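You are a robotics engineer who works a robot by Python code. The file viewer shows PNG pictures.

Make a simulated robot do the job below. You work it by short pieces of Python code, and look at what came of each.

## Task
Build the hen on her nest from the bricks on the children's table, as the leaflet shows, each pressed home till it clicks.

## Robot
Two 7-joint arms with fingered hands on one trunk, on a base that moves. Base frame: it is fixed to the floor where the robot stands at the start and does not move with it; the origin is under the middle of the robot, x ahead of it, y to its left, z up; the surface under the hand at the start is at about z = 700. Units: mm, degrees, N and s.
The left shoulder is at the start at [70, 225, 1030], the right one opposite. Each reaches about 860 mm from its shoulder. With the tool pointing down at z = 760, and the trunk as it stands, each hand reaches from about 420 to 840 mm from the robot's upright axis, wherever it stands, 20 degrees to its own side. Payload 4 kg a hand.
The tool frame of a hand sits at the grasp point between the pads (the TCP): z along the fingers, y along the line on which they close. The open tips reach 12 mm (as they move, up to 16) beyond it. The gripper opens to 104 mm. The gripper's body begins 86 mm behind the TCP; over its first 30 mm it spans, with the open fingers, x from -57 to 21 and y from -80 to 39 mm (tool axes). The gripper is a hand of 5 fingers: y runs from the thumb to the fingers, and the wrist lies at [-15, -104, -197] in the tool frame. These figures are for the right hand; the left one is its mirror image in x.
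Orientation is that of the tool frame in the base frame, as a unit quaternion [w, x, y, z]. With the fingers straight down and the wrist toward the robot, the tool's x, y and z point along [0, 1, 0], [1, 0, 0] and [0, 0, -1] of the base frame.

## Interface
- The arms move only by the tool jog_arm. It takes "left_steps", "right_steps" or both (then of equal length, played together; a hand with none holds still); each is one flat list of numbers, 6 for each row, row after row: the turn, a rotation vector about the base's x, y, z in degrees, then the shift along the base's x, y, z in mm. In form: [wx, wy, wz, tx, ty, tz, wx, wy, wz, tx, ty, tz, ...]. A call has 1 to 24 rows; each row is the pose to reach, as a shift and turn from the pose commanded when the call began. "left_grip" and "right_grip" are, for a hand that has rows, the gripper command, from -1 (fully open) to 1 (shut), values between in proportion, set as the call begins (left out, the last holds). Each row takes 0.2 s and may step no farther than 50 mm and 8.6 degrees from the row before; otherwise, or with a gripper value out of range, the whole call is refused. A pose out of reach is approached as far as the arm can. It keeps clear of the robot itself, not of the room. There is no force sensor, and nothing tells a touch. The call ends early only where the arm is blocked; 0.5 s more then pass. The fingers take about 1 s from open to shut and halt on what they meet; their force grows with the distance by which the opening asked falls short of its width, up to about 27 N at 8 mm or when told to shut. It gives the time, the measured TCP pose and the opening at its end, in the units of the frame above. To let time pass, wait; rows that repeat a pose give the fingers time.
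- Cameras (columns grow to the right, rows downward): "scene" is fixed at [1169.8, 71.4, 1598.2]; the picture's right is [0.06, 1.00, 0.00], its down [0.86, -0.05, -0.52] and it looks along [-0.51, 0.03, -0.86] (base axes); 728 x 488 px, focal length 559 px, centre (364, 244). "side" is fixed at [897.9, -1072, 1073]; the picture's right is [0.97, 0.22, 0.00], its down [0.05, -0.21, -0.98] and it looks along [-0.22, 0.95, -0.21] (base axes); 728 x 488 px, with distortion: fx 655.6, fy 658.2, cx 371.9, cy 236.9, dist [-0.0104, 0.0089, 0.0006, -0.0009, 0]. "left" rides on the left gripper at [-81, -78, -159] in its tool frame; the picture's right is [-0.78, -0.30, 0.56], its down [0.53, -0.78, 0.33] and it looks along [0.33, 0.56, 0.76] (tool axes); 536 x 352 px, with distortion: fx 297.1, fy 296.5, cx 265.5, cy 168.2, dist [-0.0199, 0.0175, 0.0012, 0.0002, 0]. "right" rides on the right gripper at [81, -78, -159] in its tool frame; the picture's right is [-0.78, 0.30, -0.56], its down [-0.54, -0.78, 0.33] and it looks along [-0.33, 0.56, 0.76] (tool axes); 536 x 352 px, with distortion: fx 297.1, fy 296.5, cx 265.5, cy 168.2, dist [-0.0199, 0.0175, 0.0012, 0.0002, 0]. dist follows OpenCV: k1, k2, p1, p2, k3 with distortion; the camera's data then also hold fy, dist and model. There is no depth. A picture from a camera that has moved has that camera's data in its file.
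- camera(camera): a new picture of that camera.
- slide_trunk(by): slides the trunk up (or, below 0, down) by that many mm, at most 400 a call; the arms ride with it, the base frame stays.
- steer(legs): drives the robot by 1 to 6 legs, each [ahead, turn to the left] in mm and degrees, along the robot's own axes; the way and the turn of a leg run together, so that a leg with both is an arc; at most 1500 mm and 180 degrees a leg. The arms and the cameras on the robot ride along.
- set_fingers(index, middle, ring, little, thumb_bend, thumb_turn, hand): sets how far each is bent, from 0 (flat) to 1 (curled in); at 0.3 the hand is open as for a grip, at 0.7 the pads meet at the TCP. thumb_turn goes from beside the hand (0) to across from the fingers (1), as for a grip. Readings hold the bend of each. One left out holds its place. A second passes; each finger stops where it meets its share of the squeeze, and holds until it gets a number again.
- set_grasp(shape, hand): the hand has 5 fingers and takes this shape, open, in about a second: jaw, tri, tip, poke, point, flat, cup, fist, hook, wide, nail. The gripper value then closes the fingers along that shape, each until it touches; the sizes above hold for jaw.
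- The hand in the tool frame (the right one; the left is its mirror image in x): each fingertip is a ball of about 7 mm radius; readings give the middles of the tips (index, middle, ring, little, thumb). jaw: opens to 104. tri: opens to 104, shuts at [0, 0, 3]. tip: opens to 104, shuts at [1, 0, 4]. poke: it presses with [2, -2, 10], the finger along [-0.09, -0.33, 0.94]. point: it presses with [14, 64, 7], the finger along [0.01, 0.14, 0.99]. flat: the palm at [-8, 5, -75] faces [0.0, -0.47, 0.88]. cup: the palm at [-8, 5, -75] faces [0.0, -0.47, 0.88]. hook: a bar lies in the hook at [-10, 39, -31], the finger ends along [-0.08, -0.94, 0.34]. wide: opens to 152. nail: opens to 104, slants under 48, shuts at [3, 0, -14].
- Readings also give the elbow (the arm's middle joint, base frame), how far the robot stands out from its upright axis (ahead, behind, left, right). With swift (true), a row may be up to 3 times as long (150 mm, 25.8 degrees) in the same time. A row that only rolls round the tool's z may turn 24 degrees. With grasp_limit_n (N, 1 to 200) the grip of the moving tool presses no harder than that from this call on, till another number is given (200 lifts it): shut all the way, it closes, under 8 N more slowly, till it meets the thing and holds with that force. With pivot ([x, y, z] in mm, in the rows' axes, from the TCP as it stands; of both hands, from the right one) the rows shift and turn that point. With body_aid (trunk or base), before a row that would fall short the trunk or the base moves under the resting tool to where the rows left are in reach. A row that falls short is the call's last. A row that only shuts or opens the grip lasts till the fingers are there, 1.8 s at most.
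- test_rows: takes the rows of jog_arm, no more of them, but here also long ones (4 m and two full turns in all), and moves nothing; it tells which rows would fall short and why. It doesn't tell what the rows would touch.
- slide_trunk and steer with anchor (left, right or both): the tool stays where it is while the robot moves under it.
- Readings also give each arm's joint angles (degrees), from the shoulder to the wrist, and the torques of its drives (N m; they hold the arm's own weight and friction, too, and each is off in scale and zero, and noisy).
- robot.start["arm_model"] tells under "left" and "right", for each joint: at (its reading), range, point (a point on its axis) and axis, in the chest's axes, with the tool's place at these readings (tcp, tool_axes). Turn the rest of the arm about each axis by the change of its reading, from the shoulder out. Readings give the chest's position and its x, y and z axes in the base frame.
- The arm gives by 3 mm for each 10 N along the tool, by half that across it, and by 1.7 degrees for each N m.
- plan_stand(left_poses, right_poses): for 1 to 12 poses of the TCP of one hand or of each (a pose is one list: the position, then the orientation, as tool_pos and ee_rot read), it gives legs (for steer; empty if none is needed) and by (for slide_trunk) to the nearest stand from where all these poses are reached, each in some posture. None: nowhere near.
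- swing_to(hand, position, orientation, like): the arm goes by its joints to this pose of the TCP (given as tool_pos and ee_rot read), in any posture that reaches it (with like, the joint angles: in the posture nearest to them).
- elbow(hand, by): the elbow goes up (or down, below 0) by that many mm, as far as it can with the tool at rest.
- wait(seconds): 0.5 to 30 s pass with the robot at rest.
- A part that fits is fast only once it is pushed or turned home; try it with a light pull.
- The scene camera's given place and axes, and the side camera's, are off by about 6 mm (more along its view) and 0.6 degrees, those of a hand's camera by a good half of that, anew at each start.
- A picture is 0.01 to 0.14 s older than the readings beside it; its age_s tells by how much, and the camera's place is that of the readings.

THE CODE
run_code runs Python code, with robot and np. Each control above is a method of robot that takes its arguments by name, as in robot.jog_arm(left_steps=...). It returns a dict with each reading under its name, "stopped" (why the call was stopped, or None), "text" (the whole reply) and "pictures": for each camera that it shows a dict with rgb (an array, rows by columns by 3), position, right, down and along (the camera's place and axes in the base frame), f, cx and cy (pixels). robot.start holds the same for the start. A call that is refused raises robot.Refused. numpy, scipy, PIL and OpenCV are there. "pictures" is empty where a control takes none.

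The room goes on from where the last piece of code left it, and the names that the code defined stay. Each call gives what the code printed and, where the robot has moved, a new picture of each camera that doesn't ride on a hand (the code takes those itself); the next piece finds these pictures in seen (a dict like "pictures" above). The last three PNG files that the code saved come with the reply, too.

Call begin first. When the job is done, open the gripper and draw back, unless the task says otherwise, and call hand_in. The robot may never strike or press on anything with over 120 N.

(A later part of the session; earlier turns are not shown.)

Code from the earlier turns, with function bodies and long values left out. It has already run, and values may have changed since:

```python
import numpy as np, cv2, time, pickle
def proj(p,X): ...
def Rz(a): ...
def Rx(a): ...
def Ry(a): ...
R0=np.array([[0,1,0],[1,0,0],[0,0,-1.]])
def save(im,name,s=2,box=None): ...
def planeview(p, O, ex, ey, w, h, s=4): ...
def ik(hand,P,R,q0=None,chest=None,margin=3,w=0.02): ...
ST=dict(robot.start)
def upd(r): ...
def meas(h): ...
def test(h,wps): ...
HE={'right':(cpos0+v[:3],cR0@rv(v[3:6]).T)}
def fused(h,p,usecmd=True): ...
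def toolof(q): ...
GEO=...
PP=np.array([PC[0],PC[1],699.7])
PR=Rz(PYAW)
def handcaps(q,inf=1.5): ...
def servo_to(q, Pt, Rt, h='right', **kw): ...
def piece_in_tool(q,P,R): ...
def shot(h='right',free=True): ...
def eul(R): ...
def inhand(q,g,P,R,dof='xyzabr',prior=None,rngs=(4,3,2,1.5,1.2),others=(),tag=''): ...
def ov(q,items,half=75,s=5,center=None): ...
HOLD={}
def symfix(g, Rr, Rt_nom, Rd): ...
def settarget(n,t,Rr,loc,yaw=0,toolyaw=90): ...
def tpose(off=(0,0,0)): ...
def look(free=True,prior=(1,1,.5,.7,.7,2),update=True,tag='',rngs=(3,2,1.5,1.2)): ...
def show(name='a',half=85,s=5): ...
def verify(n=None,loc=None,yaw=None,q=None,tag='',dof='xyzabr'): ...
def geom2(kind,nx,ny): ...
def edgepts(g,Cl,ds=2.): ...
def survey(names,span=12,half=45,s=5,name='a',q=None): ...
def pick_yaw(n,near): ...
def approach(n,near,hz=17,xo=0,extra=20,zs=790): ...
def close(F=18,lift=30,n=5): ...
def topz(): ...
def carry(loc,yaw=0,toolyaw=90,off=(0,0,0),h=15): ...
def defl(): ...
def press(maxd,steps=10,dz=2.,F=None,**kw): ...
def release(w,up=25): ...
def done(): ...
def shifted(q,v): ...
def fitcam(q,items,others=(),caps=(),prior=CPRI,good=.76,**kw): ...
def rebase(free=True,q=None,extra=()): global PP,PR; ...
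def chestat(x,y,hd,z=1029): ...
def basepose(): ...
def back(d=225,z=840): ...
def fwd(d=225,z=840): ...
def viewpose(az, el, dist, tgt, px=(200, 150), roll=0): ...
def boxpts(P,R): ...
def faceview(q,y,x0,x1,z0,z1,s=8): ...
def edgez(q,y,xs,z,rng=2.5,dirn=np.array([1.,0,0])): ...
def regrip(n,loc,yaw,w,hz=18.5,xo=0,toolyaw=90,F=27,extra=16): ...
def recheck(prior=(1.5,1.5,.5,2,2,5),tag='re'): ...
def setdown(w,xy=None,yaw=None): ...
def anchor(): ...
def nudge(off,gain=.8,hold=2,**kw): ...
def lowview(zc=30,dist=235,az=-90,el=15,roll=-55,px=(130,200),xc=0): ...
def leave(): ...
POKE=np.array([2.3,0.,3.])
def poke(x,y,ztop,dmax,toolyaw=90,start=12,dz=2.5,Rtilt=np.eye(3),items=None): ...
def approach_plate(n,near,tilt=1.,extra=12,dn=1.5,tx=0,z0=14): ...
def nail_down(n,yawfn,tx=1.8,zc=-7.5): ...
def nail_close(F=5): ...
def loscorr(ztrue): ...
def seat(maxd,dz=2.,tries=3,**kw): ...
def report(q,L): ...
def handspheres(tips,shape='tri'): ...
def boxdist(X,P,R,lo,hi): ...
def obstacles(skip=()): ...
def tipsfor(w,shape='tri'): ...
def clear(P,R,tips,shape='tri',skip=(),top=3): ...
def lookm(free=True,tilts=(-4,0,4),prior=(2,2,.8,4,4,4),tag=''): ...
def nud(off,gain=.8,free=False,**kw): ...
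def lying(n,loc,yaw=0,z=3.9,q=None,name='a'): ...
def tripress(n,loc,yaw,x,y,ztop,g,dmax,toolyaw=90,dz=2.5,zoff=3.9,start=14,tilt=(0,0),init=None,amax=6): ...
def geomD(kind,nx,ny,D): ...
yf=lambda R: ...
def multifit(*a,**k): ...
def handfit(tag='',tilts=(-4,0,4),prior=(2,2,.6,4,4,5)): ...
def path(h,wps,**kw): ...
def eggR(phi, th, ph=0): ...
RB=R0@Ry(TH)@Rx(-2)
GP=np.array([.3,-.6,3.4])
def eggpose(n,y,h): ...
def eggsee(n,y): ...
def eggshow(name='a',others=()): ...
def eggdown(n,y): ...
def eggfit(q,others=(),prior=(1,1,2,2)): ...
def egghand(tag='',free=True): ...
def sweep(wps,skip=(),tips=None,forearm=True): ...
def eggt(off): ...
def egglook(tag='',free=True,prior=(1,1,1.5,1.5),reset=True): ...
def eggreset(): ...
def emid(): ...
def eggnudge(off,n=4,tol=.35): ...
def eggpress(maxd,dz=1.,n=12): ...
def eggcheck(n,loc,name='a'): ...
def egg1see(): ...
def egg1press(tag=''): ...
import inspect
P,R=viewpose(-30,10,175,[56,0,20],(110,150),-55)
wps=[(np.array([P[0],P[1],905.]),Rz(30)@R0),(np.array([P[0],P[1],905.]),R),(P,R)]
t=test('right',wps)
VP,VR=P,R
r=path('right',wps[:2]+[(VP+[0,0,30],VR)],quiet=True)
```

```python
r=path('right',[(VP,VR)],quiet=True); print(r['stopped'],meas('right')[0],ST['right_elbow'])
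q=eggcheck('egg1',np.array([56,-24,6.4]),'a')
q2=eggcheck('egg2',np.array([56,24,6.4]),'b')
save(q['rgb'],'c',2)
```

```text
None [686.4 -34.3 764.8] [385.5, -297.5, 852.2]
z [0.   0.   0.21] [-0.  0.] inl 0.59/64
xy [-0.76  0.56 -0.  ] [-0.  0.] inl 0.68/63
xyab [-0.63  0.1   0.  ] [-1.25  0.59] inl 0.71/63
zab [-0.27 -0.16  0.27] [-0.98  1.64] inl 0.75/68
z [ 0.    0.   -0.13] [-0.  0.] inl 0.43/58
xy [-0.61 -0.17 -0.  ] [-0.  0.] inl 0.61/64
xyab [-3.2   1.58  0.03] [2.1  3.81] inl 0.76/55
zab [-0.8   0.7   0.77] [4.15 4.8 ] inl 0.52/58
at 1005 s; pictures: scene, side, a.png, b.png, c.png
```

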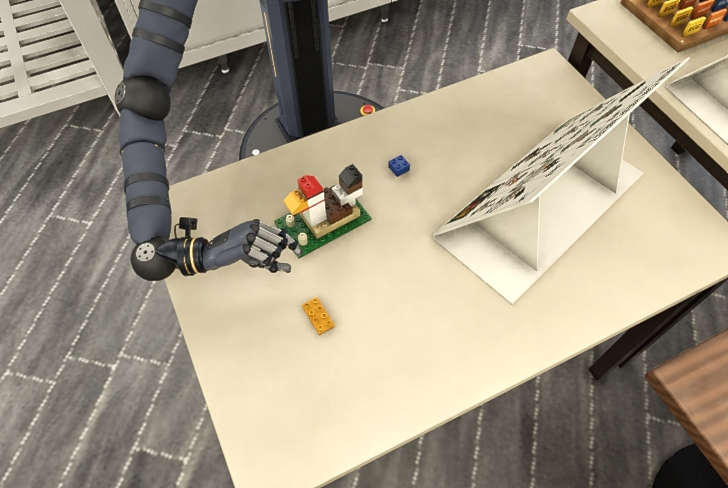

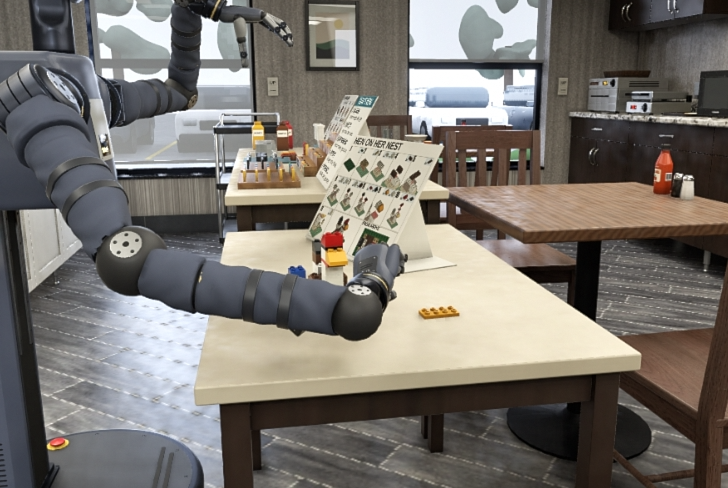

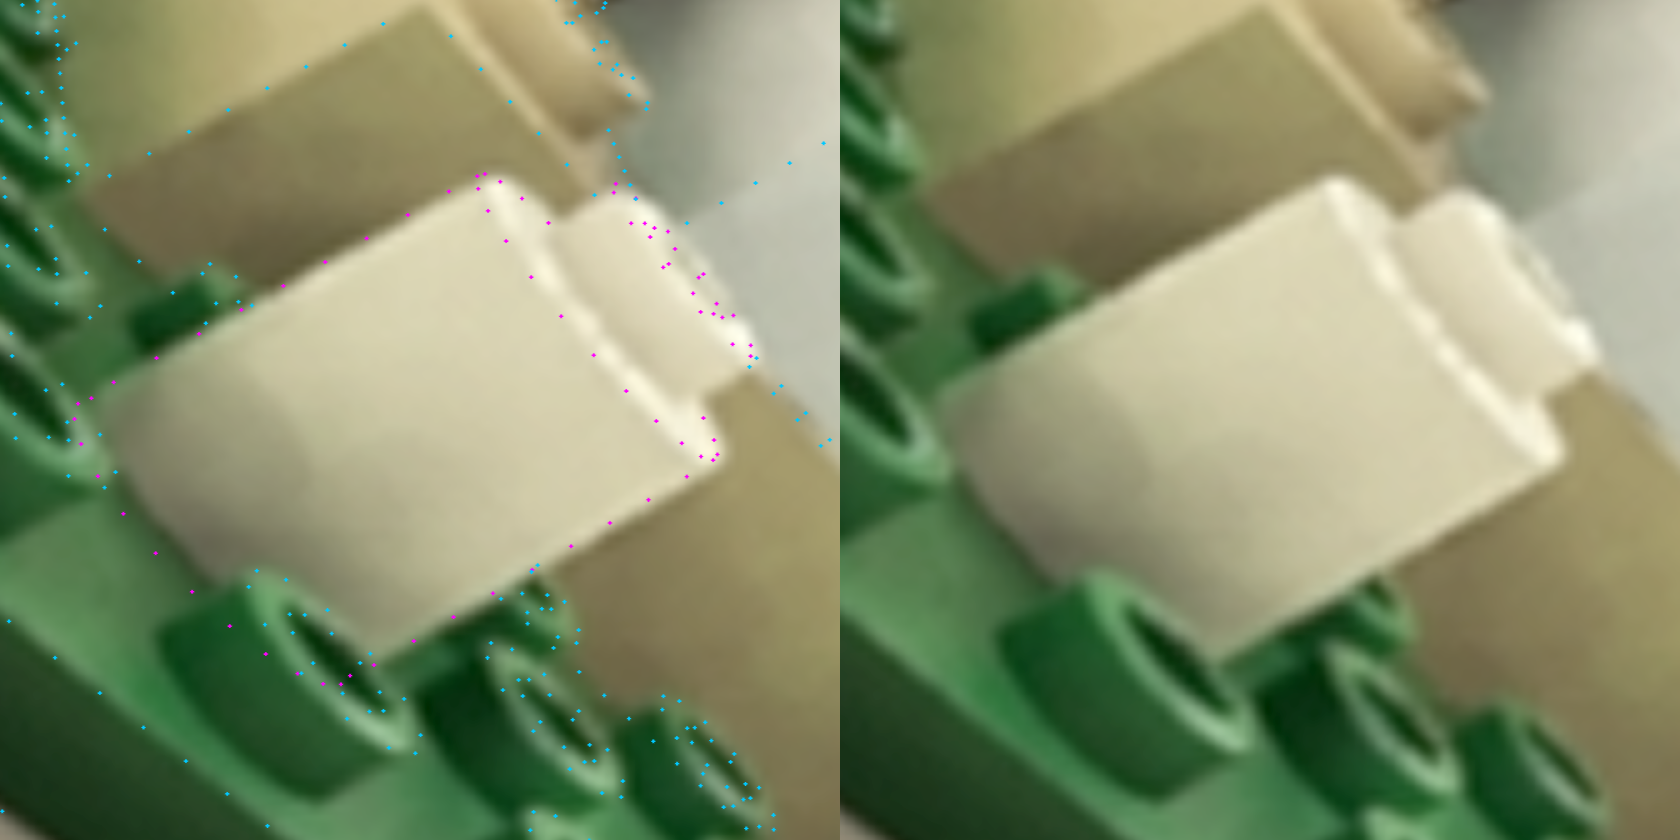

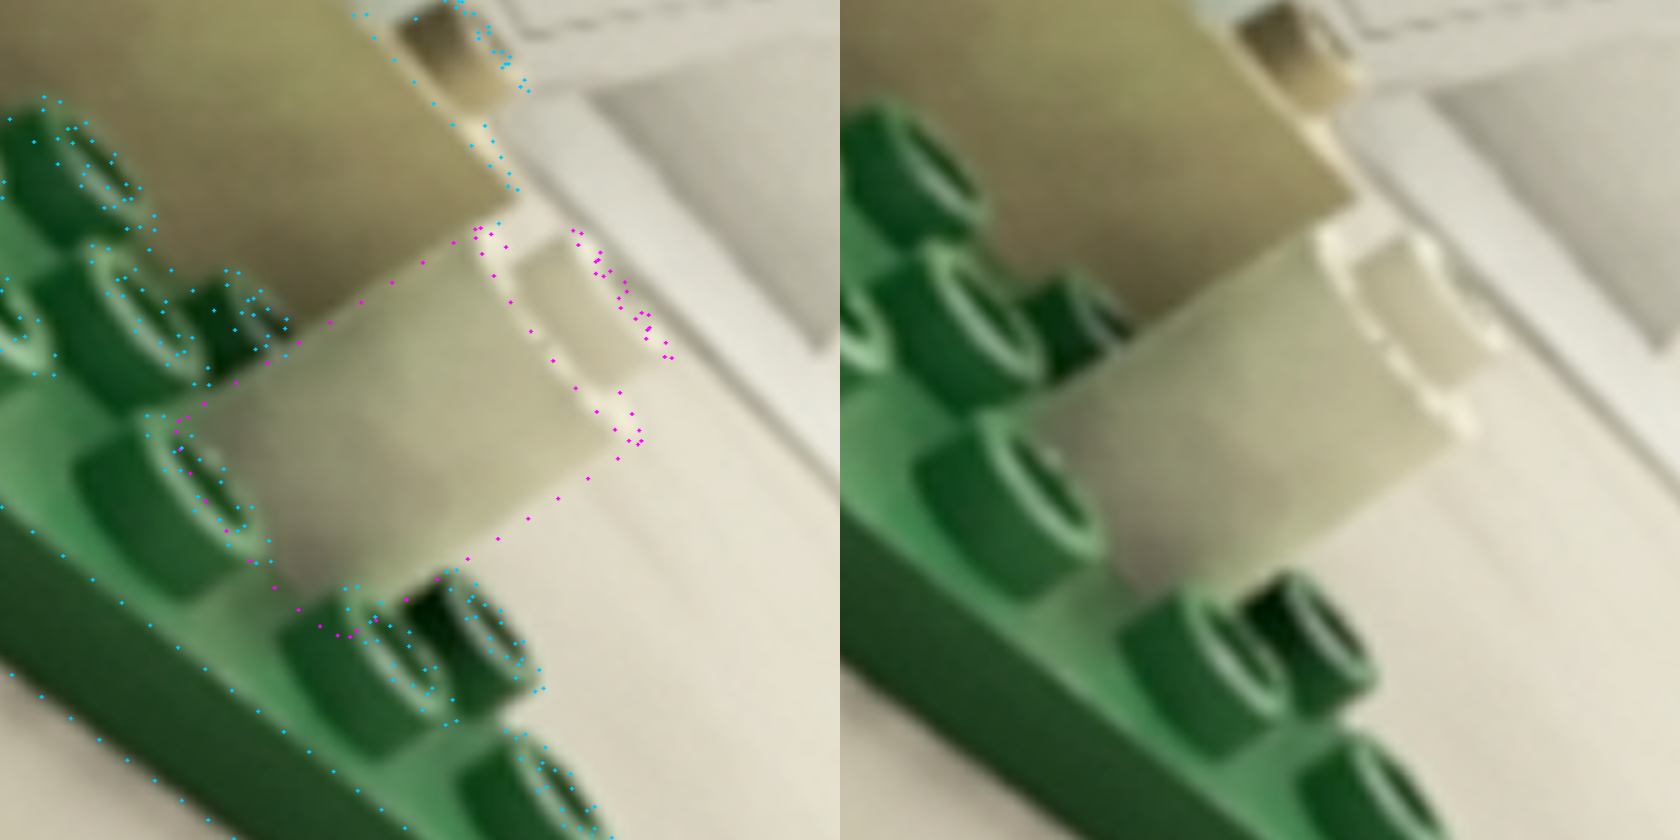

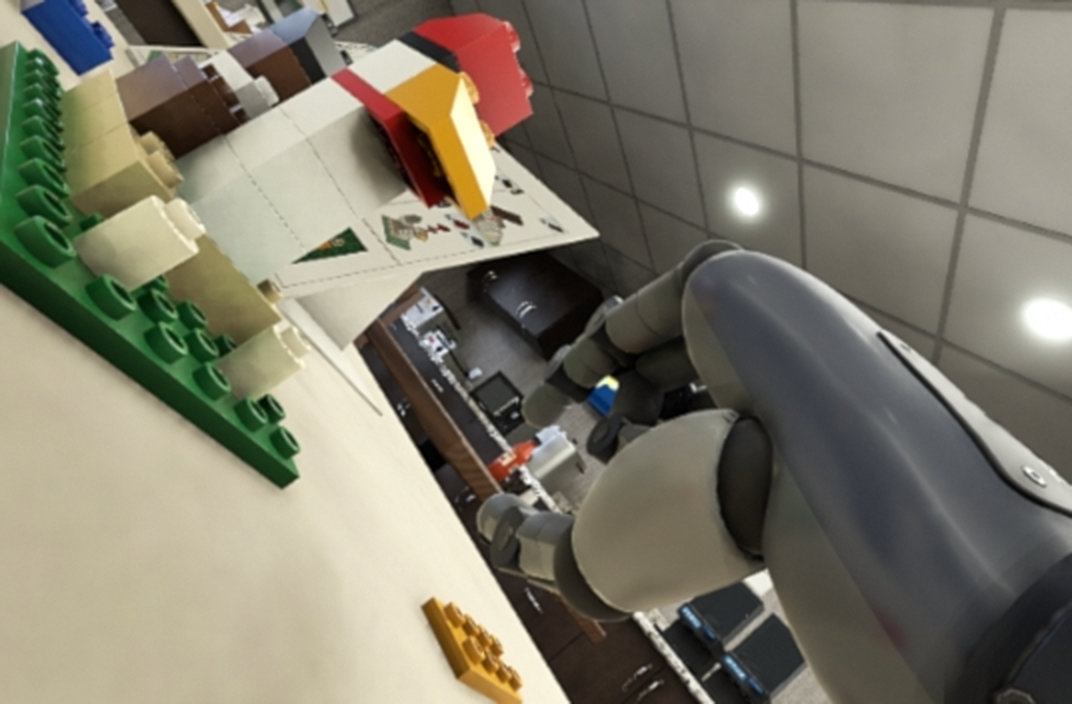

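```python
import types
fs=[(k,v) for k,v in globals().items() if isinstance(v,types.FunctionType) and not k.startswith('__')]
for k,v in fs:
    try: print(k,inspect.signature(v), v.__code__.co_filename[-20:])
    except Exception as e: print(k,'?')
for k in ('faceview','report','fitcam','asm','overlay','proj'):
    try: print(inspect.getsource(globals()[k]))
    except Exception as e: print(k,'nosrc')
g=GEO['egg1']; print(type(g)); 
print({k:(np.shape(v) if hasattr(v,'shape') else v) for k,v in g.items()} if isinstance(g,dict) else g)
print(RB,GP,HOLD.keys())
print({k:(v if np.size(v)<10 else np.shape(v)) for k,v in q.items() if k!='text'})
```

```text
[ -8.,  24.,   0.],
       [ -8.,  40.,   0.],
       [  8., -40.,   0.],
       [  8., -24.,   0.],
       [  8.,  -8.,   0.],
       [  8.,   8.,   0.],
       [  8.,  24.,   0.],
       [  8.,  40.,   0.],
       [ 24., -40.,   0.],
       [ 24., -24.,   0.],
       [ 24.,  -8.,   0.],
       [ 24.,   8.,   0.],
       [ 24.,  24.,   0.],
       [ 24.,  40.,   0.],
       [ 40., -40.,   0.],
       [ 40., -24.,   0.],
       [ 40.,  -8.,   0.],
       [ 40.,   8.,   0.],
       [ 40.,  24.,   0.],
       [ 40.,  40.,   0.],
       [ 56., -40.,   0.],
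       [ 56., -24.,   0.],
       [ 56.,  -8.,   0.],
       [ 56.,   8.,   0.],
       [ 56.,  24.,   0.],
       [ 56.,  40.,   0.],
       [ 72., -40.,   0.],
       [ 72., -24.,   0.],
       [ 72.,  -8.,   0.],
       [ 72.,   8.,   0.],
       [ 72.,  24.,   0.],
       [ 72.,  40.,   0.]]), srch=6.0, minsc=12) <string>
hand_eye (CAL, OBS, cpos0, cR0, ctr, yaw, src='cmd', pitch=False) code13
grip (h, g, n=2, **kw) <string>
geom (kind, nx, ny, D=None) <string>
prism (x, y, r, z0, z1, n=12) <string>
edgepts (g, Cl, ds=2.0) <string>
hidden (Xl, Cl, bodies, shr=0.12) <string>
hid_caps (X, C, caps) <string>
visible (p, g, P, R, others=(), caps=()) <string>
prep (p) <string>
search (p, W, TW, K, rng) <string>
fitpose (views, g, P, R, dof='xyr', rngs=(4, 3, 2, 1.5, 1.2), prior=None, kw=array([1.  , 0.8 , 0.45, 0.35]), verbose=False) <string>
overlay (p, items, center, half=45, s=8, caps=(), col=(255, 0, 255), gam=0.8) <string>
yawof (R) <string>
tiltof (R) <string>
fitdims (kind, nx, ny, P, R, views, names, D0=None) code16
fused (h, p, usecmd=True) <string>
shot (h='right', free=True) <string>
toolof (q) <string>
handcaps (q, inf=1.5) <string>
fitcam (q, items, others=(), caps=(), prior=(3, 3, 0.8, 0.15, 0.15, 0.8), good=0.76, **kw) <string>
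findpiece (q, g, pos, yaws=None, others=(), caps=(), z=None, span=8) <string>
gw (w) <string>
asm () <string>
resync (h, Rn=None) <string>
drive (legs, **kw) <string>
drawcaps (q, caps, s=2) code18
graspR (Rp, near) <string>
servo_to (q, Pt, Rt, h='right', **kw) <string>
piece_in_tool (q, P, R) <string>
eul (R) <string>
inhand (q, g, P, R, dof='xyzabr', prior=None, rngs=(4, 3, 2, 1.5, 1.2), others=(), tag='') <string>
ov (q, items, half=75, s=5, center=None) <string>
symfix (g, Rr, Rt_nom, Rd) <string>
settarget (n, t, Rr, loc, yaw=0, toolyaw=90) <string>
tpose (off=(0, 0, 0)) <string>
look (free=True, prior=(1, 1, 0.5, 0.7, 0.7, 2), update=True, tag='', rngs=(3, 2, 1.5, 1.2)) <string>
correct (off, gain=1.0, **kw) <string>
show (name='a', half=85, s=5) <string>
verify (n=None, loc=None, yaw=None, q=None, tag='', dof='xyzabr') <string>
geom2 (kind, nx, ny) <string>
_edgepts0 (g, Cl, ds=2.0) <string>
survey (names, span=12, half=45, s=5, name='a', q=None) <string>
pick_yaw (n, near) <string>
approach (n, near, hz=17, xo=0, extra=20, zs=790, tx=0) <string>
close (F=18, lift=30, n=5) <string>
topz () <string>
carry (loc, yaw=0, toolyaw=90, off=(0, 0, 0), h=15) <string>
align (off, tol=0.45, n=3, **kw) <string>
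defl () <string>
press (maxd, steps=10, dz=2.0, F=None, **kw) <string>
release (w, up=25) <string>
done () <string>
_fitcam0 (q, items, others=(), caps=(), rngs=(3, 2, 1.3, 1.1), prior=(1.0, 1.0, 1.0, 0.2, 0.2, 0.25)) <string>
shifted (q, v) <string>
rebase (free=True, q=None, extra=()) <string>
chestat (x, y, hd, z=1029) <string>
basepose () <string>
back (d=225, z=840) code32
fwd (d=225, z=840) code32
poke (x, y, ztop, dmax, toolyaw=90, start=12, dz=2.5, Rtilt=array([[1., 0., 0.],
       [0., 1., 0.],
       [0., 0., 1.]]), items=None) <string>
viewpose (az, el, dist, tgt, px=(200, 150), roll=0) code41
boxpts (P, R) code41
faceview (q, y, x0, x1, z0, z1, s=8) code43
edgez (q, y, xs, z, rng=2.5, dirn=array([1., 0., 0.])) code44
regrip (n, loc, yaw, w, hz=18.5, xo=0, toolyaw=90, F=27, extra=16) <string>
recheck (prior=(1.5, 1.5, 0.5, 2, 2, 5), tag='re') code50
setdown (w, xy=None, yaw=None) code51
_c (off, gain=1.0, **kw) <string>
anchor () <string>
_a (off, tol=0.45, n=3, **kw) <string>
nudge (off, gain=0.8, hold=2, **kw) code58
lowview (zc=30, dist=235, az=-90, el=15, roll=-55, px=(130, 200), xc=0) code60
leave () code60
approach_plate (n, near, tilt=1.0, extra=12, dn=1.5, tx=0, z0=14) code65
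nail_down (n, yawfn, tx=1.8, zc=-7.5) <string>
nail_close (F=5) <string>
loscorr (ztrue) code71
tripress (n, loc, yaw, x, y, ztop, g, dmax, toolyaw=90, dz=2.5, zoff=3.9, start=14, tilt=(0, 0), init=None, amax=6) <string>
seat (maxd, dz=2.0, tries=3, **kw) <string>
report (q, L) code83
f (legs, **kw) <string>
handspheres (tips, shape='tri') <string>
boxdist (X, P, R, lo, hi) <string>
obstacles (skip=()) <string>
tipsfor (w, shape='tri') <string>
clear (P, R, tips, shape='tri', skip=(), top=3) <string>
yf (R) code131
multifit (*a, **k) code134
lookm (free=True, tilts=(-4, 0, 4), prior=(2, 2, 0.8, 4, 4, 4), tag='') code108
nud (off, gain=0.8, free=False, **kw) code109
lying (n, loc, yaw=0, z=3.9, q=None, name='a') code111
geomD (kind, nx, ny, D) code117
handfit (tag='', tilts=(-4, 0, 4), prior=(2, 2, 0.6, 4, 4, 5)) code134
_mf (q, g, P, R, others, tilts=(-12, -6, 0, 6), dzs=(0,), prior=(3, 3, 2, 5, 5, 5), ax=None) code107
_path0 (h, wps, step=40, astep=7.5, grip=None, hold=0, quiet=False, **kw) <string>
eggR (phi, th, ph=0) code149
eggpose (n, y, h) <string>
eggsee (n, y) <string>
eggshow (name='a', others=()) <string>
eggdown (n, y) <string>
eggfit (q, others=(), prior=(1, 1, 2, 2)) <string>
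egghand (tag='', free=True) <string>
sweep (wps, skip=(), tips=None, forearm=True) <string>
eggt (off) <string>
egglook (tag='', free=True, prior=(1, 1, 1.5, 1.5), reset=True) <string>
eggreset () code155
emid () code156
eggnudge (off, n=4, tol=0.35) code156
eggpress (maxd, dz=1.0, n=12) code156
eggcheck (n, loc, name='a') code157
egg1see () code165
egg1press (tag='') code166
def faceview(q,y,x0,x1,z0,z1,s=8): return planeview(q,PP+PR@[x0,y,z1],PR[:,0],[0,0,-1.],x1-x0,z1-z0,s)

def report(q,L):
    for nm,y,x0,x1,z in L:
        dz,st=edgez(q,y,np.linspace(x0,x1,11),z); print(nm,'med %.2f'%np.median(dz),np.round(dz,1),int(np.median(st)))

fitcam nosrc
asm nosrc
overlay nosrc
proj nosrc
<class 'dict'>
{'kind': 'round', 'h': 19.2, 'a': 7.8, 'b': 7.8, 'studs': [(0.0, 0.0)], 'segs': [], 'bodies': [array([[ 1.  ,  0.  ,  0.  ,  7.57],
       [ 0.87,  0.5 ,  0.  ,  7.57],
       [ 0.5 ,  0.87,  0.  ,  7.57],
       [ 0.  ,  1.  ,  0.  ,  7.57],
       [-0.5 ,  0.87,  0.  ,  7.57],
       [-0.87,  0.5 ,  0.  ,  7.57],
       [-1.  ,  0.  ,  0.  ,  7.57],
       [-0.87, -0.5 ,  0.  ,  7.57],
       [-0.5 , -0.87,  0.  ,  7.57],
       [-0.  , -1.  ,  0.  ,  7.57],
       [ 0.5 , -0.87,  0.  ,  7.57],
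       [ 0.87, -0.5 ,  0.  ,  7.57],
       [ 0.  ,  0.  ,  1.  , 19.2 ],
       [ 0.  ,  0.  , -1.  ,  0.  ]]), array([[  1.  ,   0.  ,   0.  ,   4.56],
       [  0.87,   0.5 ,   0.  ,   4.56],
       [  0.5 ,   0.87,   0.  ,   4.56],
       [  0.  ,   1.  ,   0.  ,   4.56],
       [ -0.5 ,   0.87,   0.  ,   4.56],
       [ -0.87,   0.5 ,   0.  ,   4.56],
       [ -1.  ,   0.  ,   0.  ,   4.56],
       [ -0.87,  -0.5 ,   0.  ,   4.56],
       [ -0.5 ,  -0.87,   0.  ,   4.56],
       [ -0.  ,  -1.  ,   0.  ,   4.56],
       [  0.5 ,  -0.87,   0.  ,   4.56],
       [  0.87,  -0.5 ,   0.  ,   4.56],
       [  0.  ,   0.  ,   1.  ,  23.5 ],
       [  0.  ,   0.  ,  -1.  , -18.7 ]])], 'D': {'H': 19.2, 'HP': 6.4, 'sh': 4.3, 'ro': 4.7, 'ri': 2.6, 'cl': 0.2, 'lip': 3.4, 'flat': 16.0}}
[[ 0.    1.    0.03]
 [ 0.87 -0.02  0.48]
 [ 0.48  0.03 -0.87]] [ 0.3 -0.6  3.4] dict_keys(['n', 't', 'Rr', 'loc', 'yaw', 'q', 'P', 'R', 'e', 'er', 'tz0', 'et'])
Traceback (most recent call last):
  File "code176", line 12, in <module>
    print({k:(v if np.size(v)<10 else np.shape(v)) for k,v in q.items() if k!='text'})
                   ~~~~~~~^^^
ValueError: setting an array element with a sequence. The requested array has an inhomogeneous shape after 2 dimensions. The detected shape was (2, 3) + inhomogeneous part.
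at 1005 s; pictures: none, as the robot has not moved
```

```python
import cv2
from PIL import Image, ImageDraw
def unwrap(q,loc,r=7.8,s=20,z0=2,z1=34,ang=75):
    Cl=PR.T@(np.array(q['position'])-PP); a0=np.arctan2(Cl[1]-loc[1],Cl[0]-loc[0])
    A=a0+np.radians(np.linspace(-ang,ang,int(2*ang*np.pi/180*r*s))); Z=np.arange(z1,z0,-1/s)
    X=np.stack([np.broadcast_to(loc[0]+r*np.cos(A),(len(Z),len(A))),np.broadcast_to(loc[1]+r*np.sin(A),(len(Z),len(A))),np.broadcast_to(Z[:,None],(len(Z),len(A)))],-1)
    uv=proj(q,X.reshape(-1,3)@PR.T+PP).reshape(len(Z),len(A),2).astype(np.float32)
    im=cv2.remap(q['rgb'],uv[...,0],uv[...,1],cv2.INTER_CUBIC); return im,Z
def lines(im,z1,s,zs):
    im=im.copy()
    for z in zs:
        y=int(round((z1-z)*s)); im[y,::8]=(255,0,255); im[y,1::8]=(255,0,255)
    return im
def eggreport(q,name='a'):
    ims=[]
    for n,loc in(('egg1',(56,-24)),('egg2',(56,24))):
        im,Z=unwrap(q,loc); W=im.shape[1]; L=im.astype(float).mean(2)
        out=[]
        for c0,c1 in((.15,.35),(.4,.6),(.65,.85)):
            p=L[:,int(c0*W):int(c1*W)].mean(1); g=np.gradient(cv2.GaussianBlur(p[:,None],(1,0),0,sigmaY=3)[:,0]); m=(Z>23.5)&(Z<27.5); i=np.where(m)[0][np.argmin(g[m])]
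            m2=(Z>4.5)&(Z<9); j=np.where(m2)[0][np.argmin(g[m2])]
            out.append((round(Z[i]-25.6,2),round(Z[j]-6.4,2)))
        print(n,'rim, bottom',out); ims.append(lines(im,34,20,(6.4,25.6)))
    tan=planeview(q,PP+PR@[31.8,-34,34],PR[:,1],[0,0,-1.],68,32,20)
    save(np.hstack(ims),name,1); save(lines(np.array(tan),34,20,(6.4,25.6)),name+'2',1)
    report(q,[('tan side top',-31.8,2,30,25.6)])
eggreport(q)
```

```text
egg1 rim, bottom [(np.float64(0.25), np.float64(-0.85)), (np.float64(0.1), np.float64(1.0)), (np.float64(0.0), np.float64(2.45))]
egg2 rim, bottom [(np.float64(-0.2), np.float64(-1.2)), (np.float64(-0.3), np.float64(-0.55)), (np.float64(-0.15), np.float64(2.05))]
tan side top med 0.46 [ 0.8  1.2  0.4  0.3  0.4  0.5  0.5  0.6 -0.3  0.6 -0.3] 32
at 1005 s; pictures: a.png, a2.png
```

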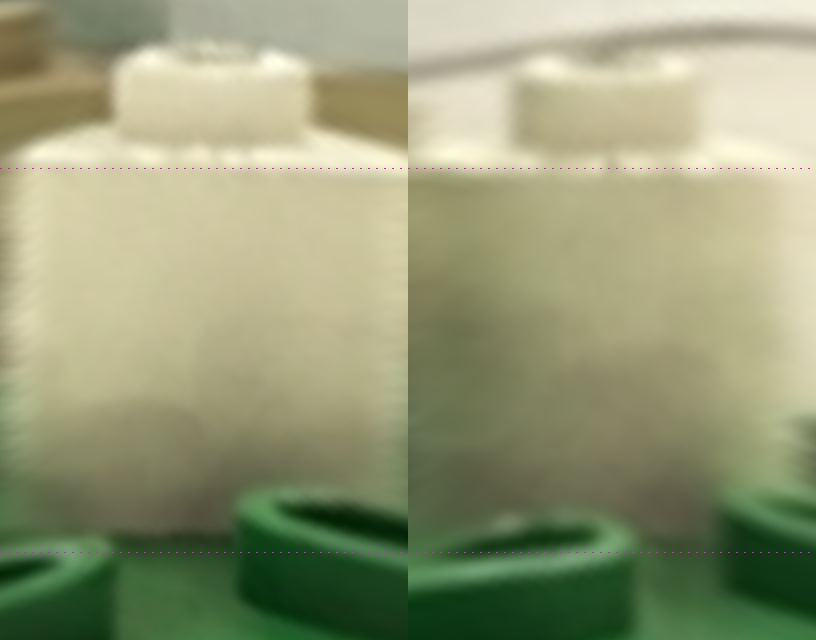

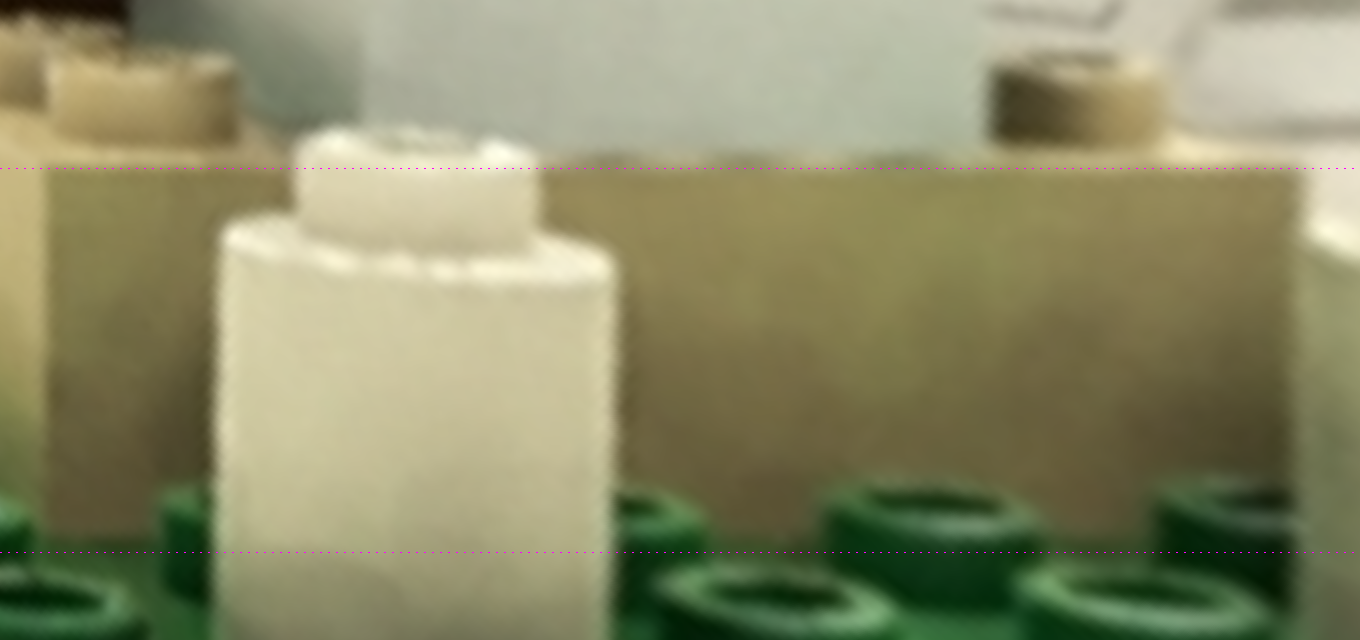

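```python
r=path('right',[(np.array([VP[0],VP[1],905.]),None),(np.array([VP[0],VP[1],905.]),Rz(30)@R0),(np.array([590,-100,900.]),Rz(30)@R0)],quiet=True); print(r['stopped'])
import dis
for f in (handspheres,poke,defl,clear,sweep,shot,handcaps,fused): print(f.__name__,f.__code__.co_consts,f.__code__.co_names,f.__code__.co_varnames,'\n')
r=robot.set_grasp(shape='poke',hand='right'); upd(r); print(ST['right_fingertips'],ST['right_bend'],ST['right_width'])
```

```text
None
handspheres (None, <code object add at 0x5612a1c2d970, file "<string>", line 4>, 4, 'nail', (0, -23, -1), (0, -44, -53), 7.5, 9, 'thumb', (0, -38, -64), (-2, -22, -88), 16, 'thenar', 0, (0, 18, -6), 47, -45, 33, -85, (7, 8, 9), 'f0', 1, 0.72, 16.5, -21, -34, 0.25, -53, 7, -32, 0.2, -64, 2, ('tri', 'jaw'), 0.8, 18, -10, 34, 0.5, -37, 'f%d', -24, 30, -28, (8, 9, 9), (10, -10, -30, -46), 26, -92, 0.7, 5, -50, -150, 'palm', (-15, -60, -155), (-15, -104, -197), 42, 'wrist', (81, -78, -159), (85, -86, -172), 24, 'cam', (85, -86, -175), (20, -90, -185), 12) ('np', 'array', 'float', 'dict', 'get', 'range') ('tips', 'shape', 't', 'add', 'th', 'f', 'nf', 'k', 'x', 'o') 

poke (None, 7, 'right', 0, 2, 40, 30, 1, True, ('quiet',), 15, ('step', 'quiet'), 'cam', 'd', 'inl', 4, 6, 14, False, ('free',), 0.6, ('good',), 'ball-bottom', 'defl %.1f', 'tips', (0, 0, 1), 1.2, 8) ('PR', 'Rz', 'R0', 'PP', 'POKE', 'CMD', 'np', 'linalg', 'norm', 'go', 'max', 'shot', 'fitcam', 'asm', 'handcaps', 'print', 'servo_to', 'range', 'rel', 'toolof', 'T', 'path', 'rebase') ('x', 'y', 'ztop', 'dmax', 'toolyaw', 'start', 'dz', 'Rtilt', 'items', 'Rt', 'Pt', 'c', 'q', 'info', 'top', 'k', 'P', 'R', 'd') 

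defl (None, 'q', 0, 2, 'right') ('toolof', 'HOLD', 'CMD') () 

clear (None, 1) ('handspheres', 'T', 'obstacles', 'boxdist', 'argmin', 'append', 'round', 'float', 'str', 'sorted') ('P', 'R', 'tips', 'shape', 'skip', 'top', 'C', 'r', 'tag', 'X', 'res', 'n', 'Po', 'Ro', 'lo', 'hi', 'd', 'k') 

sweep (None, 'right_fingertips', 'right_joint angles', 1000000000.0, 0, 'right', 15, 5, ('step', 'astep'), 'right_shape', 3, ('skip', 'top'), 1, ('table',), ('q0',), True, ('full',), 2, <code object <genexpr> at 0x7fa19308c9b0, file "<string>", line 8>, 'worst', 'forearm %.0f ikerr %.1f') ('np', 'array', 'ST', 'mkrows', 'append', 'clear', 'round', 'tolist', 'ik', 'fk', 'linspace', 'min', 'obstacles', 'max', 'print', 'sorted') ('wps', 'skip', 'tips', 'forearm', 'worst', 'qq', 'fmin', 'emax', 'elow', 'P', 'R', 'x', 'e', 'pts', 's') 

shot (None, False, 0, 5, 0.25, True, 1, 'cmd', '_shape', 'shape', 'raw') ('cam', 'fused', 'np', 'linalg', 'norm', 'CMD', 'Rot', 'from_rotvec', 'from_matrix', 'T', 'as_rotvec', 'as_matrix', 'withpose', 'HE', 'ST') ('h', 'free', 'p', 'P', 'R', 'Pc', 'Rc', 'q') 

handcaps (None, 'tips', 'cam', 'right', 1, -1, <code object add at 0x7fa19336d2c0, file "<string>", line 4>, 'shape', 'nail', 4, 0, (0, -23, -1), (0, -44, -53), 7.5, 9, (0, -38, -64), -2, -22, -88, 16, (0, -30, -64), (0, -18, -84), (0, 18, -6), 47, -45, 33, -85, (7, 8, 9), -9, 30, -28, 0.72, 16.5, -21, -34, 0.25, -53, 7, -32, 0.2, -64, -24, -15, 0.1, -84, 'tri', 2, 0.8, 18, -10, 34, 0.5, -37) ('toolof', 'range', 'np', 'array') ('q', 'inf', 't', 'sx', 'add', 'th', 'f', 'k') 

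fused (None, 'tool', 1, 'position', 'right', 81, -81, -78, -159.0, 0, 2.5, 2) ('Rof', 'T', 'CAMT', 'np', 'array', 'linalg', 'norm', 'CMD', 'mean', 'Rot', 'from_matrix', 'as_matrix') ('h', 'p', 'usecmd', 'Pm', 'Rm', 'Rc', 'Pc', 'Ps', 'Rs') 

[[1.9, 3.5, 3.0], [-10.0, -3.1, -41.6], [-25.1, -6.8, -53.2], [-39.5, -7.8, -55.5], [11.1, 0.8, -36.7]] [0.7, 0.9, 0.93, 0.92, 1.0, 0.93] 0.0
at 1011 s; pictures: scene, side
```

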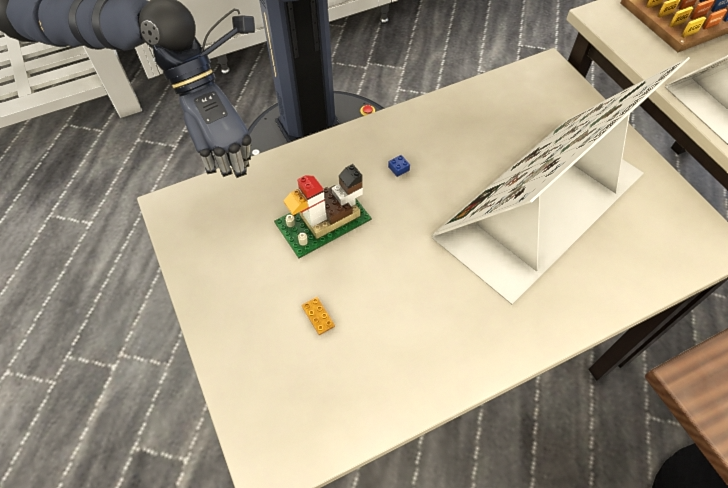

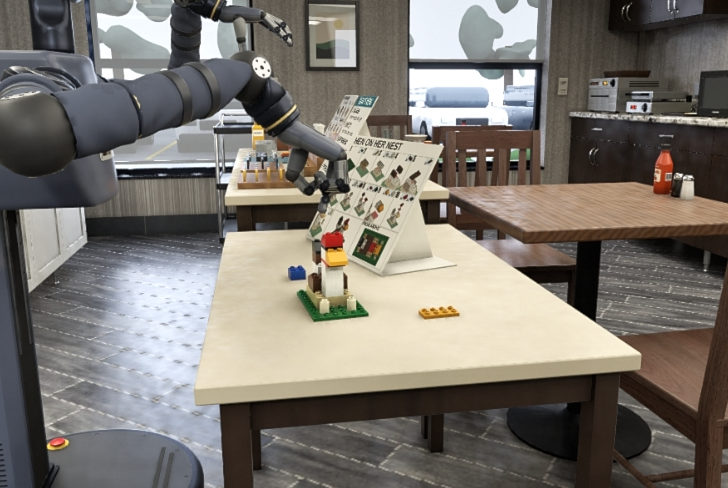

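```python
q=shot(); T,Rt=toolof(q); tips=np.array(ST['right_fingertips'])
im=Image.fromarray(q['rgb']).resize((1072,704),Image.BICUBIC); dr=ImageDraw.Draw(im)
for t in tips:
    X=T+Rt@t; uv=proj(q,X[None])[0]; rr=7*297/np.linalg.norm(X-q['position']); u,v=(uv+.5)*2; dr.ellipse([u-2*rr,v-2*rr,u+2*rr,v+2*rr],outline=(255,0,255))
im.save('a.png')
print(POKE)
TIP=tips[0]
ball=PP+PR@np.array([56,-25,29.9+7])
def boxclear(P,R):
    # conservative slab model of the poke hand
    pts=[]
    for z in np.arange(-129,-29,4.):
        for x in (-58,-40,-20,0,12,23):
            for y in np.linspace(-55 if z<-45 else -20,41,13): pts.append((x,y,z))
    X=np.array(pts)@R.T+P
    return min((round(float(boxdist(X,Po,Ro,lo,hi).min()),1),n) for n,Po,Ro,lo,hi in obstacles(('egg1',)))
for yaw in (90,105,120,135,150):
  for lean in (15,20,25,29):
    for pit in (0,10):
        R=PR@Rz(yaw-90)@Rx(lean)@Ry(pit)@Rz(90)@R0 
        P=ball-R@TIP; o=ik('right',P,R)
        print(yaw,lean,pit,'down',(R.T@[0,0,-1]).round(2),clear(P,R,tips,'tip',skip=('egg1',),top=2),boxclear(P,R),np.round(o[1],1))
print(PR.T@(PR@Rz(75)@RB))
```

```text
[2.3 0.  3. ]
90 15 0 down [-0.   -0.26  0.97] [(-15.7, 'oslope', 'f0'), (-0.8, 'rplate', 'f0')] (-11.1, 'oslope') 0.0
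90 15 10 down [-0.17 -0.26  0.95] [(-8.3, 'oslope', 'f0'), (6.1, 'rplate', 'f0')] (-10.0, 'oslope') 0.0
90 20 0 down [-0.   -0.34  0.94] [(-12.9, 'oslope', 'f0'), (-0.8, 'rplate', 'f0')] (-8.3, 'oslope') 0.0
90 20 10 down [-0.16 -0.34  0.93] [(-8.3, 'oslope', 'f0'), (6.1, 'rplate', 'f0')] (-8.0, 'oslope') 0.0
90 25 0 down [-0.   -0.42  0.91] [(-10.0, 'oslope', 'f0'), (-0.8, 'rplate', 'f0')] (-4.9, 'rplate') 0.0
90 25 10 down [-0.16 -0.42  0.89] [(-9.1, 'oslope', 'f0'), (6.1, 'rplate', 'f0')] (-5.0, 'rplate') 0.0
90 29 0 down [-0.   -0.48  0.87] [(-6.9, 'oslope', 'f0'), (-0.8, 'rplate', 'f0')] (-3.8, 'rplate') 0.0
90 29 10 down [-0.15 -0.48  0.86] [(-6.6, 'oslope', 'f0'), (6.1, 'rplate', 'f0')] (-4.6, 'rplate') 0.1
105 15 0 down [-0.   -0.26  0.97] [(-15.7, 'oslope', 'f0'), (-6.2, 'rplate', 'f0')] (-11.1, 'oslope') 0.0
105 15 10 down [-0.17 -0.26  0.95] [(-12.3, 'oslope', 'f0'), (0.5, 'rplate', 'f0')] (-11.5, 'oslope') 0.0
105 20 0 down [-0.   -0.34  0.94] [(-12.5, 'oslope', 'f0'), (-5.1, 'rplate', 'f0')] (-8.2, 'oslope') 0.0
105 20 10 down [-0.16 -0.34  0.93] [(-12.1, 'oslope', 'f0'), (1.6, 'rplate', 'f0')] (-7.1, 'oslope') 0.0
105 25 0 down [-0.   -0.42  0.91] [(-9.7, 'oslope', 'f0'), (-4.0, 'rplate', 'f0')] (-4.7, 'rplate') 0.1
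105 25 10 down [-0.16 -0.42  0.89] [(-10.2, 'oslope', 'f0'), (2.7, 'rplate', 'f0')] (-4.0, 'oslope') 0.1
105 29 0 down [-0.   -0.48  0.87] [(-6.8, 'oslope', 'f0'), (-3.0, 'rplate', 'f0')] (-3.0, 'rplate') 0.0
105 29 10 down [-0.15 -0.48  0.86] [(-8.4, 'oslope', 'f0'), (3.6, 'rplate', 'f0')] (-1.7, 'oslope') 0.0
120 15 0 down [-0.   -0.26  0.97] [(-14.3, 'oslope', 'f0'), (-10.5, 'rplate', 'f0')] (-10.6, 'oslope') 0.0
120 15 10 down [-0.17 -0.26  0.95] [(-15.9, 'oslope', 'f0'), (-5.3, 'rplate', 'f0')] (-9.3, 'oslope') 0.0
120 20 0 down [-0.   -0.34  0.94] [(-11.2, 'oslope', 'f0'), (-9.1, 'rplate', 'f0')] (-6.9, 'oslope') 0.0
120 20 10 down [-0.16 -0.34  0.93] [(-14.6, 'oslope', 'f0'), (-3.2, 'rplate', 'f0')] (-7.3, 'oslope') 0.1
120 25 0 down [-0.   -0.42  0.91] [(-8.7, 'oslope', 'f0'), (-7.0, 'rplate', 'f0')] (-3.6, 'oslope') 0.0
120 25 10 down [-0.16 -0.42  0.89] [(-11.4, 'oslope', 'f0'), (-1.1, 'rplate', 'f0')] (-5.7, 'oslope') 0.1
120 29 0 down [-0.   -0.48  0.87] [(-7.0, 'oslope', 'f1'), (-4.9, 'rplate', 'f0')] (-1.7, 'oslope') 0.0
120 29 10 down [-0.15 -0.48  0.86] [(-9.5, 'oslope', 'f0'), (0.7, 'rplate', 'f0')] (-4.0, 'oslope') 0.1
135 15 0 down [-0.   -0.26  0.97] [(-16.8, 'oslope', 'f1'), (-13.5, 'rplate', 'f0')] (-7.7, 'oslope') 0.0
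135 15 10 down [-0.17 -0.26  0.95] [(-17.8, 'oslope', 'f0'), (-9.2, 'rplate', 'f0')] (-10.0, 'oslope') 0.0
135 20 0 down [-0.   -0.34  0.94] [(-13.8, 'oslope', 'f1'), (-11.3, 'rplate', 'f0')] (-5.2, 'oslope') 0.1
135 20 10 down [-0.16 -0.34  0.93] [(-14.6, 'oslope', 'f0'), (-7.8, 'rplate', 'f0')] (-10.7, 'oslope') 0.0
135 25 0 down [-0.   -0.42  0.91] [(-11.3, 'oslope', 'f1'), (-8.5, 'rplate', 'f0')] (-3.0, 'oslope') 0.1
135 25 10 down [-0.16 -0.42  0.89] [(-11.8, 'oslope', 'f0'), (-4.8, 'rplate', 'f0')] (-7.3, 'oslope') 0.0
135 29 0 down [-0.   -0.48  0.87] [(-8.4, 'oslope', 'f1'), (-5.4, 'rplate', 'f0')] (-1.3, 'rplate') 0.1
135 29 10 down [-0.15 -0.48  0.86] [(-10.0, 'oslope', 'f0'), (-2.3, 'rplate', 'f0')] (-5.1, 'oslope') 0.1
150 15 0 down [-0.   -0.26  0.97] [(-16.2, 'oslope', 'f1'), (-9.7, 'rplate', 'f0')] (-11.0, 'oslope') 0.0
150 15 10 down [-0.17 -0.26  0.95] [(-16.2, 'oslope', 'f0'), (-13.2, 'rplate', 'f0')] (-10.0, 'oslope') 0.0
150 20 0 down [-0.   -0.34  0.94] [(-14.0, 'oslope', 'f1'), (-8.1, 'rplate', 'f0')] (-10.8, 'oslope') 0.0
150 20 10 down [-0.16 -0.34  0.93] [(-13.6, 'oslope', 'f0'), (-10.7, 'rplate', 'f0')] (-9.1, 'oslope') 0.0
150 25 0 down [-0.   -0.42  0.91] [(-11.9, 'oslope', 'f1'), (-6.0, 'rplate', 'f0')] (-7.3, 'oslope') 0.1
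150 25 10 down [-0.16 -0.42  0.89] [(-11.4, 'oslope', 'f0'), (-8.2, 'rplate', 'f0')] (-6.5, 'oslope') 0.0
150 29 0 down [-0.   -0.48  0.87] [(-10.3, 'oslope', 'f1'), (-4.2, 'rplate', 'f0')] (-5.1, 'oslope') 0.1
150 29 10 down [-0.15 -0.48  0.86] [(-9.9, 'oslope', 'f0'), (-5.2, 'rplate', 'f0')] (-4.7, 'oslope') 0.0
[[-0.84  0.28 -0.46]
 [ 0.23  0.96  0.16]
 [ 0.48  0.03 -0.87]]
at 1011 s; pictures: a.png
```

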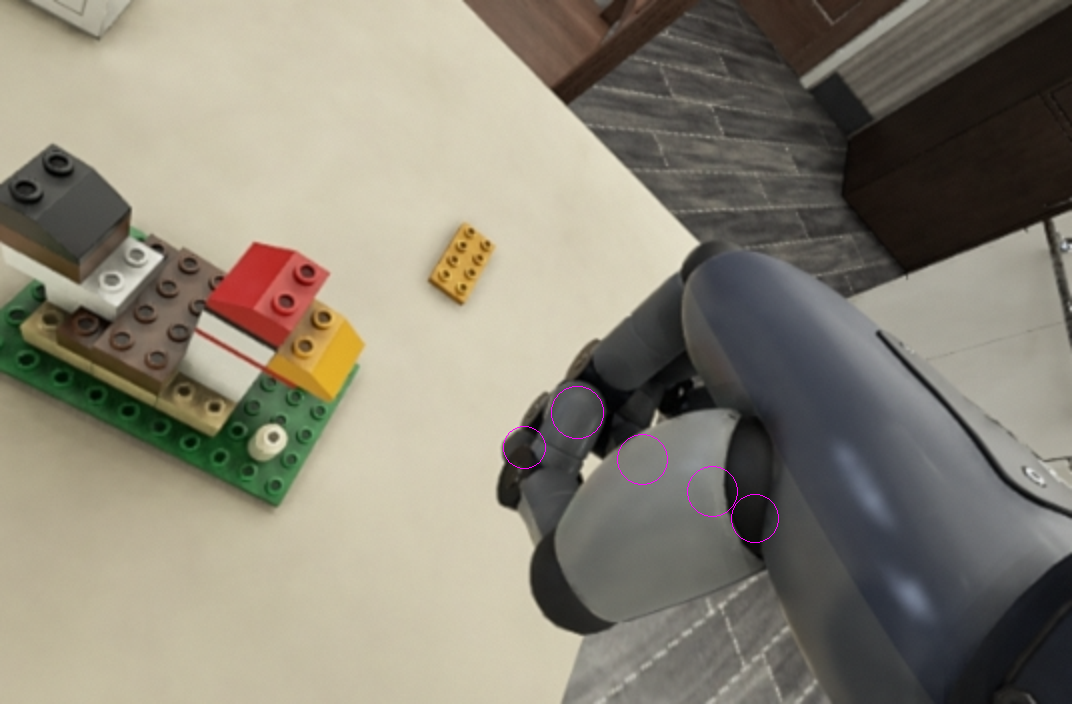

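```python
r=robot.set_fingers(thumb_bend=0.35,thumb_turn=1.0,hand='right'); upd(r); print(ST['right_fingertips'],ST['right_bend'],ST['right_shape'])
tips=np.array(ST['right_fingertips']); TIP=tips[0]
def Rpk(yaw,lean,pit): return PR@Rz(yaw)@R0@Ry(lean)@Rx(pit)
for yaw in (30,45,60,75,90):
  for lean in (20,25,29):
    for pit in (-10,0,10):
        R=Rpk(yaw,lean,pit); P=ball-R@TIP; o=ik('right',P,R)
        print(yaw,lean,pit,'down',(R.T@[0,0,-1]).round(2),clear(P,R,tips,'tip',skip=('egg1',),top=2),boxclear(P,R),np.round(o[1],1))
```

```text
[[1.9, 3.5, 3.0], [-8.2, -3.1, -46.5], [-25.5, -6.8, -54.7], [-37.5, -9.0, -61.6], [5.7, -11.2, -14.5]] [0.7, 0.93, 0.95, 0.96, 0.5, 1.0] fingers
30 20 -10 down [-0.34 -0.16  0.93] [(14.5, 'wB', 'thumb'), (14.7, 'w24', 'thumb')] (2.3, 'oslope') 0.0
30 20 0 down [-0.34  0.    0.94] [(15.5, 'wB', 'thumb'), (16.2, 'w24', 'thumb')] (1.1, 'oslope') 0.0
30 20 10 down [-0.34  0.16  0.93] [(16.8, 'wB', 'thumb'), (17.8, 'wC', 'thumb')] (1.6, 'oslope') 0.0
30 25 -10 down [-0.42 -0.16  0.89] [(15.9, 'wB', 'thumb'), (16.0, 'w24', 'thumb')] (5.3, 'oslope') 0.0
30 25 0 down [-0.42  0.    0.91] [(17.1, 'wB', 'thumb'), (17.6, 'w24', 'thumb')] (5.3, 'oslope') 0.0
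30 25 10 down [-0.42  0.16  0.89] [(18.2, 'tanA', 'f0'), (18.5, 'wB', 'thumb')] (5.1, 'oslope') 0.0
30 29 -10 down [-0.48 -0.15  0.86] [(16.9, 'wB', 'thumb'), (17.0, 'w24', 'thumb')] (8.3, 'oslope') 0.0
30 29 0 down [-0.48  0.    0.87] [(18.2, 'tanA', 'f0'), (18.3, 'wB', 'thumb')] (8.0, 'oslope') 0.0
30 29 10 down [-0.48  0.15  0.86] [(18.2, 'tanA', 'f0'), (18.9, 'w24', 'f0')] (8.3, 'oslope') 0.0
45 20 -10 down [-0.34 -0.16  0.93] [(13.2, 'oslope', 'f0'), (18.2, 'tanA', 'f0')] (0.1, 'oslope') 0.0
45 20 0 down [-0.34  0.    0.94] [(16.1, 'oslope', 'palm'), (18.2, 'tanA', 'f0')] (0.3, 'oslope') 0.0
45 20 10 down [-0.34  0.16  0.93] [(18.2, 'tanA', 'f0'), (18.9, 'w24', 'f0')] (0.5, 'oslope') 0.0
45 25 -10 down [-0.42 -0.16  0.89] [(17.1, 'oslope', 'f0'), (18.2, 'tanA', 'f0')] (3.0, 'oslope') 0.0
45 25 0 down [-0.42  0.    0.91] [(18.2, 'tanA', 'f0'), (18.9, 'w24', 'f0')] (2.2, 'oslope') 0.0
45 25 10 down [-0.42  0.16  0.89] [(18.2, 'tanA', 'f0'), (18.9, 'w24', 'f0')] (2.8, 'oslope') 0.0
45 29 -10 down [-0.48 -0.15  0.86] [(18.2, 'tanA', 'f0'), (18.9, 'w24', 'f0')] (6.0, 'oslope') 0.0
45 29 0 down [-0.48  0.    0.87] [(18.2, 'tanA', 'f0'), (18.9, 'w24', 'f0')] (5.6, 'oslope') 0.0
45 29 10 down [-0.48  0.15  0.86] [(18.2, 'tanA', 'f0'), (18.9, 'w24', 'f0')] (5.8, 'oslope') 0.0
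60 20 -10 down [-0.34 -0.16  0.93] [(10.6, 'oslope', 'f0'), (18.2, 'tanA', 'f0')] (-2.6, 'oslope') 0.0
60 20 0 down [-0.34  0.    0.94] [(13.7, 'oslope', 'palm'), (18.2, 'tanA', 'f0')] (-2.8, 'oslope') 0.0
60 20 10 down [-0.34  0.16  0.93] [(17.3, 'oslope', 'palm'), (18.2, 'tanA', 'f0')] (-1.7, 'oslope') 0.0
60 25 -10 down [-0.42 -0.16  0.89] [(14.6, 'oslope', 'f0'), (18.2, 'tanA', 'f0')] (1.0, 'oslope') 0.0
60 25 0 down [-0.42  0.    0.91] [(18.2, 'tanA', 'f0'), (18.3, 'oslope', 'f0')] (0.3, 'oslope') 0.0
60 25 10 down [-0.42  0.16  0.89] [(18.2, 'tanA', 'f0'), (18.9, 'w24', 'f0')] (1.3, 'oslope') 0.0
60 29 -10 down [-0.48 -0.15  0.86] [(17.6, 'oslope', 'f0'), (18.2, 'tanA', 'f0')] (3.4, 'oslope') 0.0
60 29 0 down [-0.48  0.    0.87] [(18.2, 'tanA', 'f0'), (18.9, 'w24', 'f0')] (2.7, 'oslope') 0.0
60 29 10 down [-0.48  0.15  0.86] [(18.2, 'tanA', 'f0'), (18.9, 'w24', 'f0')] (3.1, 'oslope') 0.0
75 20 -10 down [-0.34 -0.16  0.93] [(7.0, 'oslope', 'f0'), (18.2, 'tanA', 'f0')] (-3.4, 'oslope') 0.0
75 20 0 down [-0.34  0.    0.94] [(8.9, 'oslope', 'f0'), (18.2, 'tanA', 'f0')] (-4.0, 'oslope') 0.0
75 20 10 down [-0.34  0.16  0.93] [(10.8, 'oslope', 'palm'), (18.2, 'tanA', 'f0')] (-5.1, 'oslope') 0.0
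75 25 -10 down [-0.42 -0.16  0.89] [(11.2, 'oslope', 'f0'), (18.2, 'tanA', 'f0')] (-1.9, 'oslope') 0.0
75 25 0 down [-0.42  0.    0.91] [(13.0, 'oslope', 'f0'), (18.2, 'tanA', 'f0')] (-1.6, 'oslope') 0.0
75 25 10 down [-0.42  0.16  0.89] [(15.0, 'oslope', 'f0'), (18.2, 'tanA', 'f0')] (-1.8, 'oslope') 0.0
75 29 -10 down [-0.48 -0.15  0.86] [(14.5, 'oslope', 'f0'), (18.2, 'tanA', 'f0')] (1.2, 'oslope') 0.0
75 29 0 down [-0.48  0.    0.87] [(16.3, 'oslope', 'f0'), (18.2, 'tanA', 'f0')] (0.5, 'oslope') 0.0
75 29 10 down [-0.48  0.15  0.86] [(18.2, 'oslope', 'f0'), (18.2, 'tanA', 'f0')] (1.5, 'oslope') 0.0
90 20 -10 down [-0.34 -0.16  0.93] [(1.8, 'oslope', 'f0'), (14.9, 'rplate', 'f0')] (-7.9, 'oslope') 0.0
90 20 0 down [-0.34  0.    0.94] [(1.7, 'oslope', 'f0'), (14.6, 'rplate', 'f0')] (-7.1, 'oslope') 0.0
90 20 10 down [-0.34  0.16  0.93] [(1.7, 'oslope', 'f0'), (14.6, 'rplate', 'f0')] (-7.8, 'oslope') 0.0
90 25 -10 down [-0.42 -0.16  0.89] [(6.3, 'oslope', 'f0'), (18.2, 'tanA', 'f0')] (-4.2, 'oslope') 0.0
90 25 0 down [-0.42  0.    0.91] [(6.3, 'oslope', 'f0'), (18.0, 'rplate', 'f0')] (-3.3, 'oslope') 0.0
90 25 10 down [-0.42  0.16  0.89] [(6.2, 'oslope', 'f0'), (18.0, 'egg2', 'f0')] (-4.1, 'oslope') 0.0
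90 29 -10 down [-0.48 -0.15  0.86] [(9.7, 'oslope', 'f0'), (18.2, 'tanA', 'f0')] (-1.5, 'oslope') 0.0
90 29 0 down [-0.48  0.    0.87] [(9.8, 'oslope', 'f0'), (18.2, 'tanA', 'f0')] (-1.0, 'oslope') 0.0
90 29 10 down [-0.48  0.15  0.86] [(9.8, 'oslope', 'f0'), (18.0, 'egg2', 'f0')] (-1.5, 'oslope') 0.0
at 1013 s; pictures: scene, side
```

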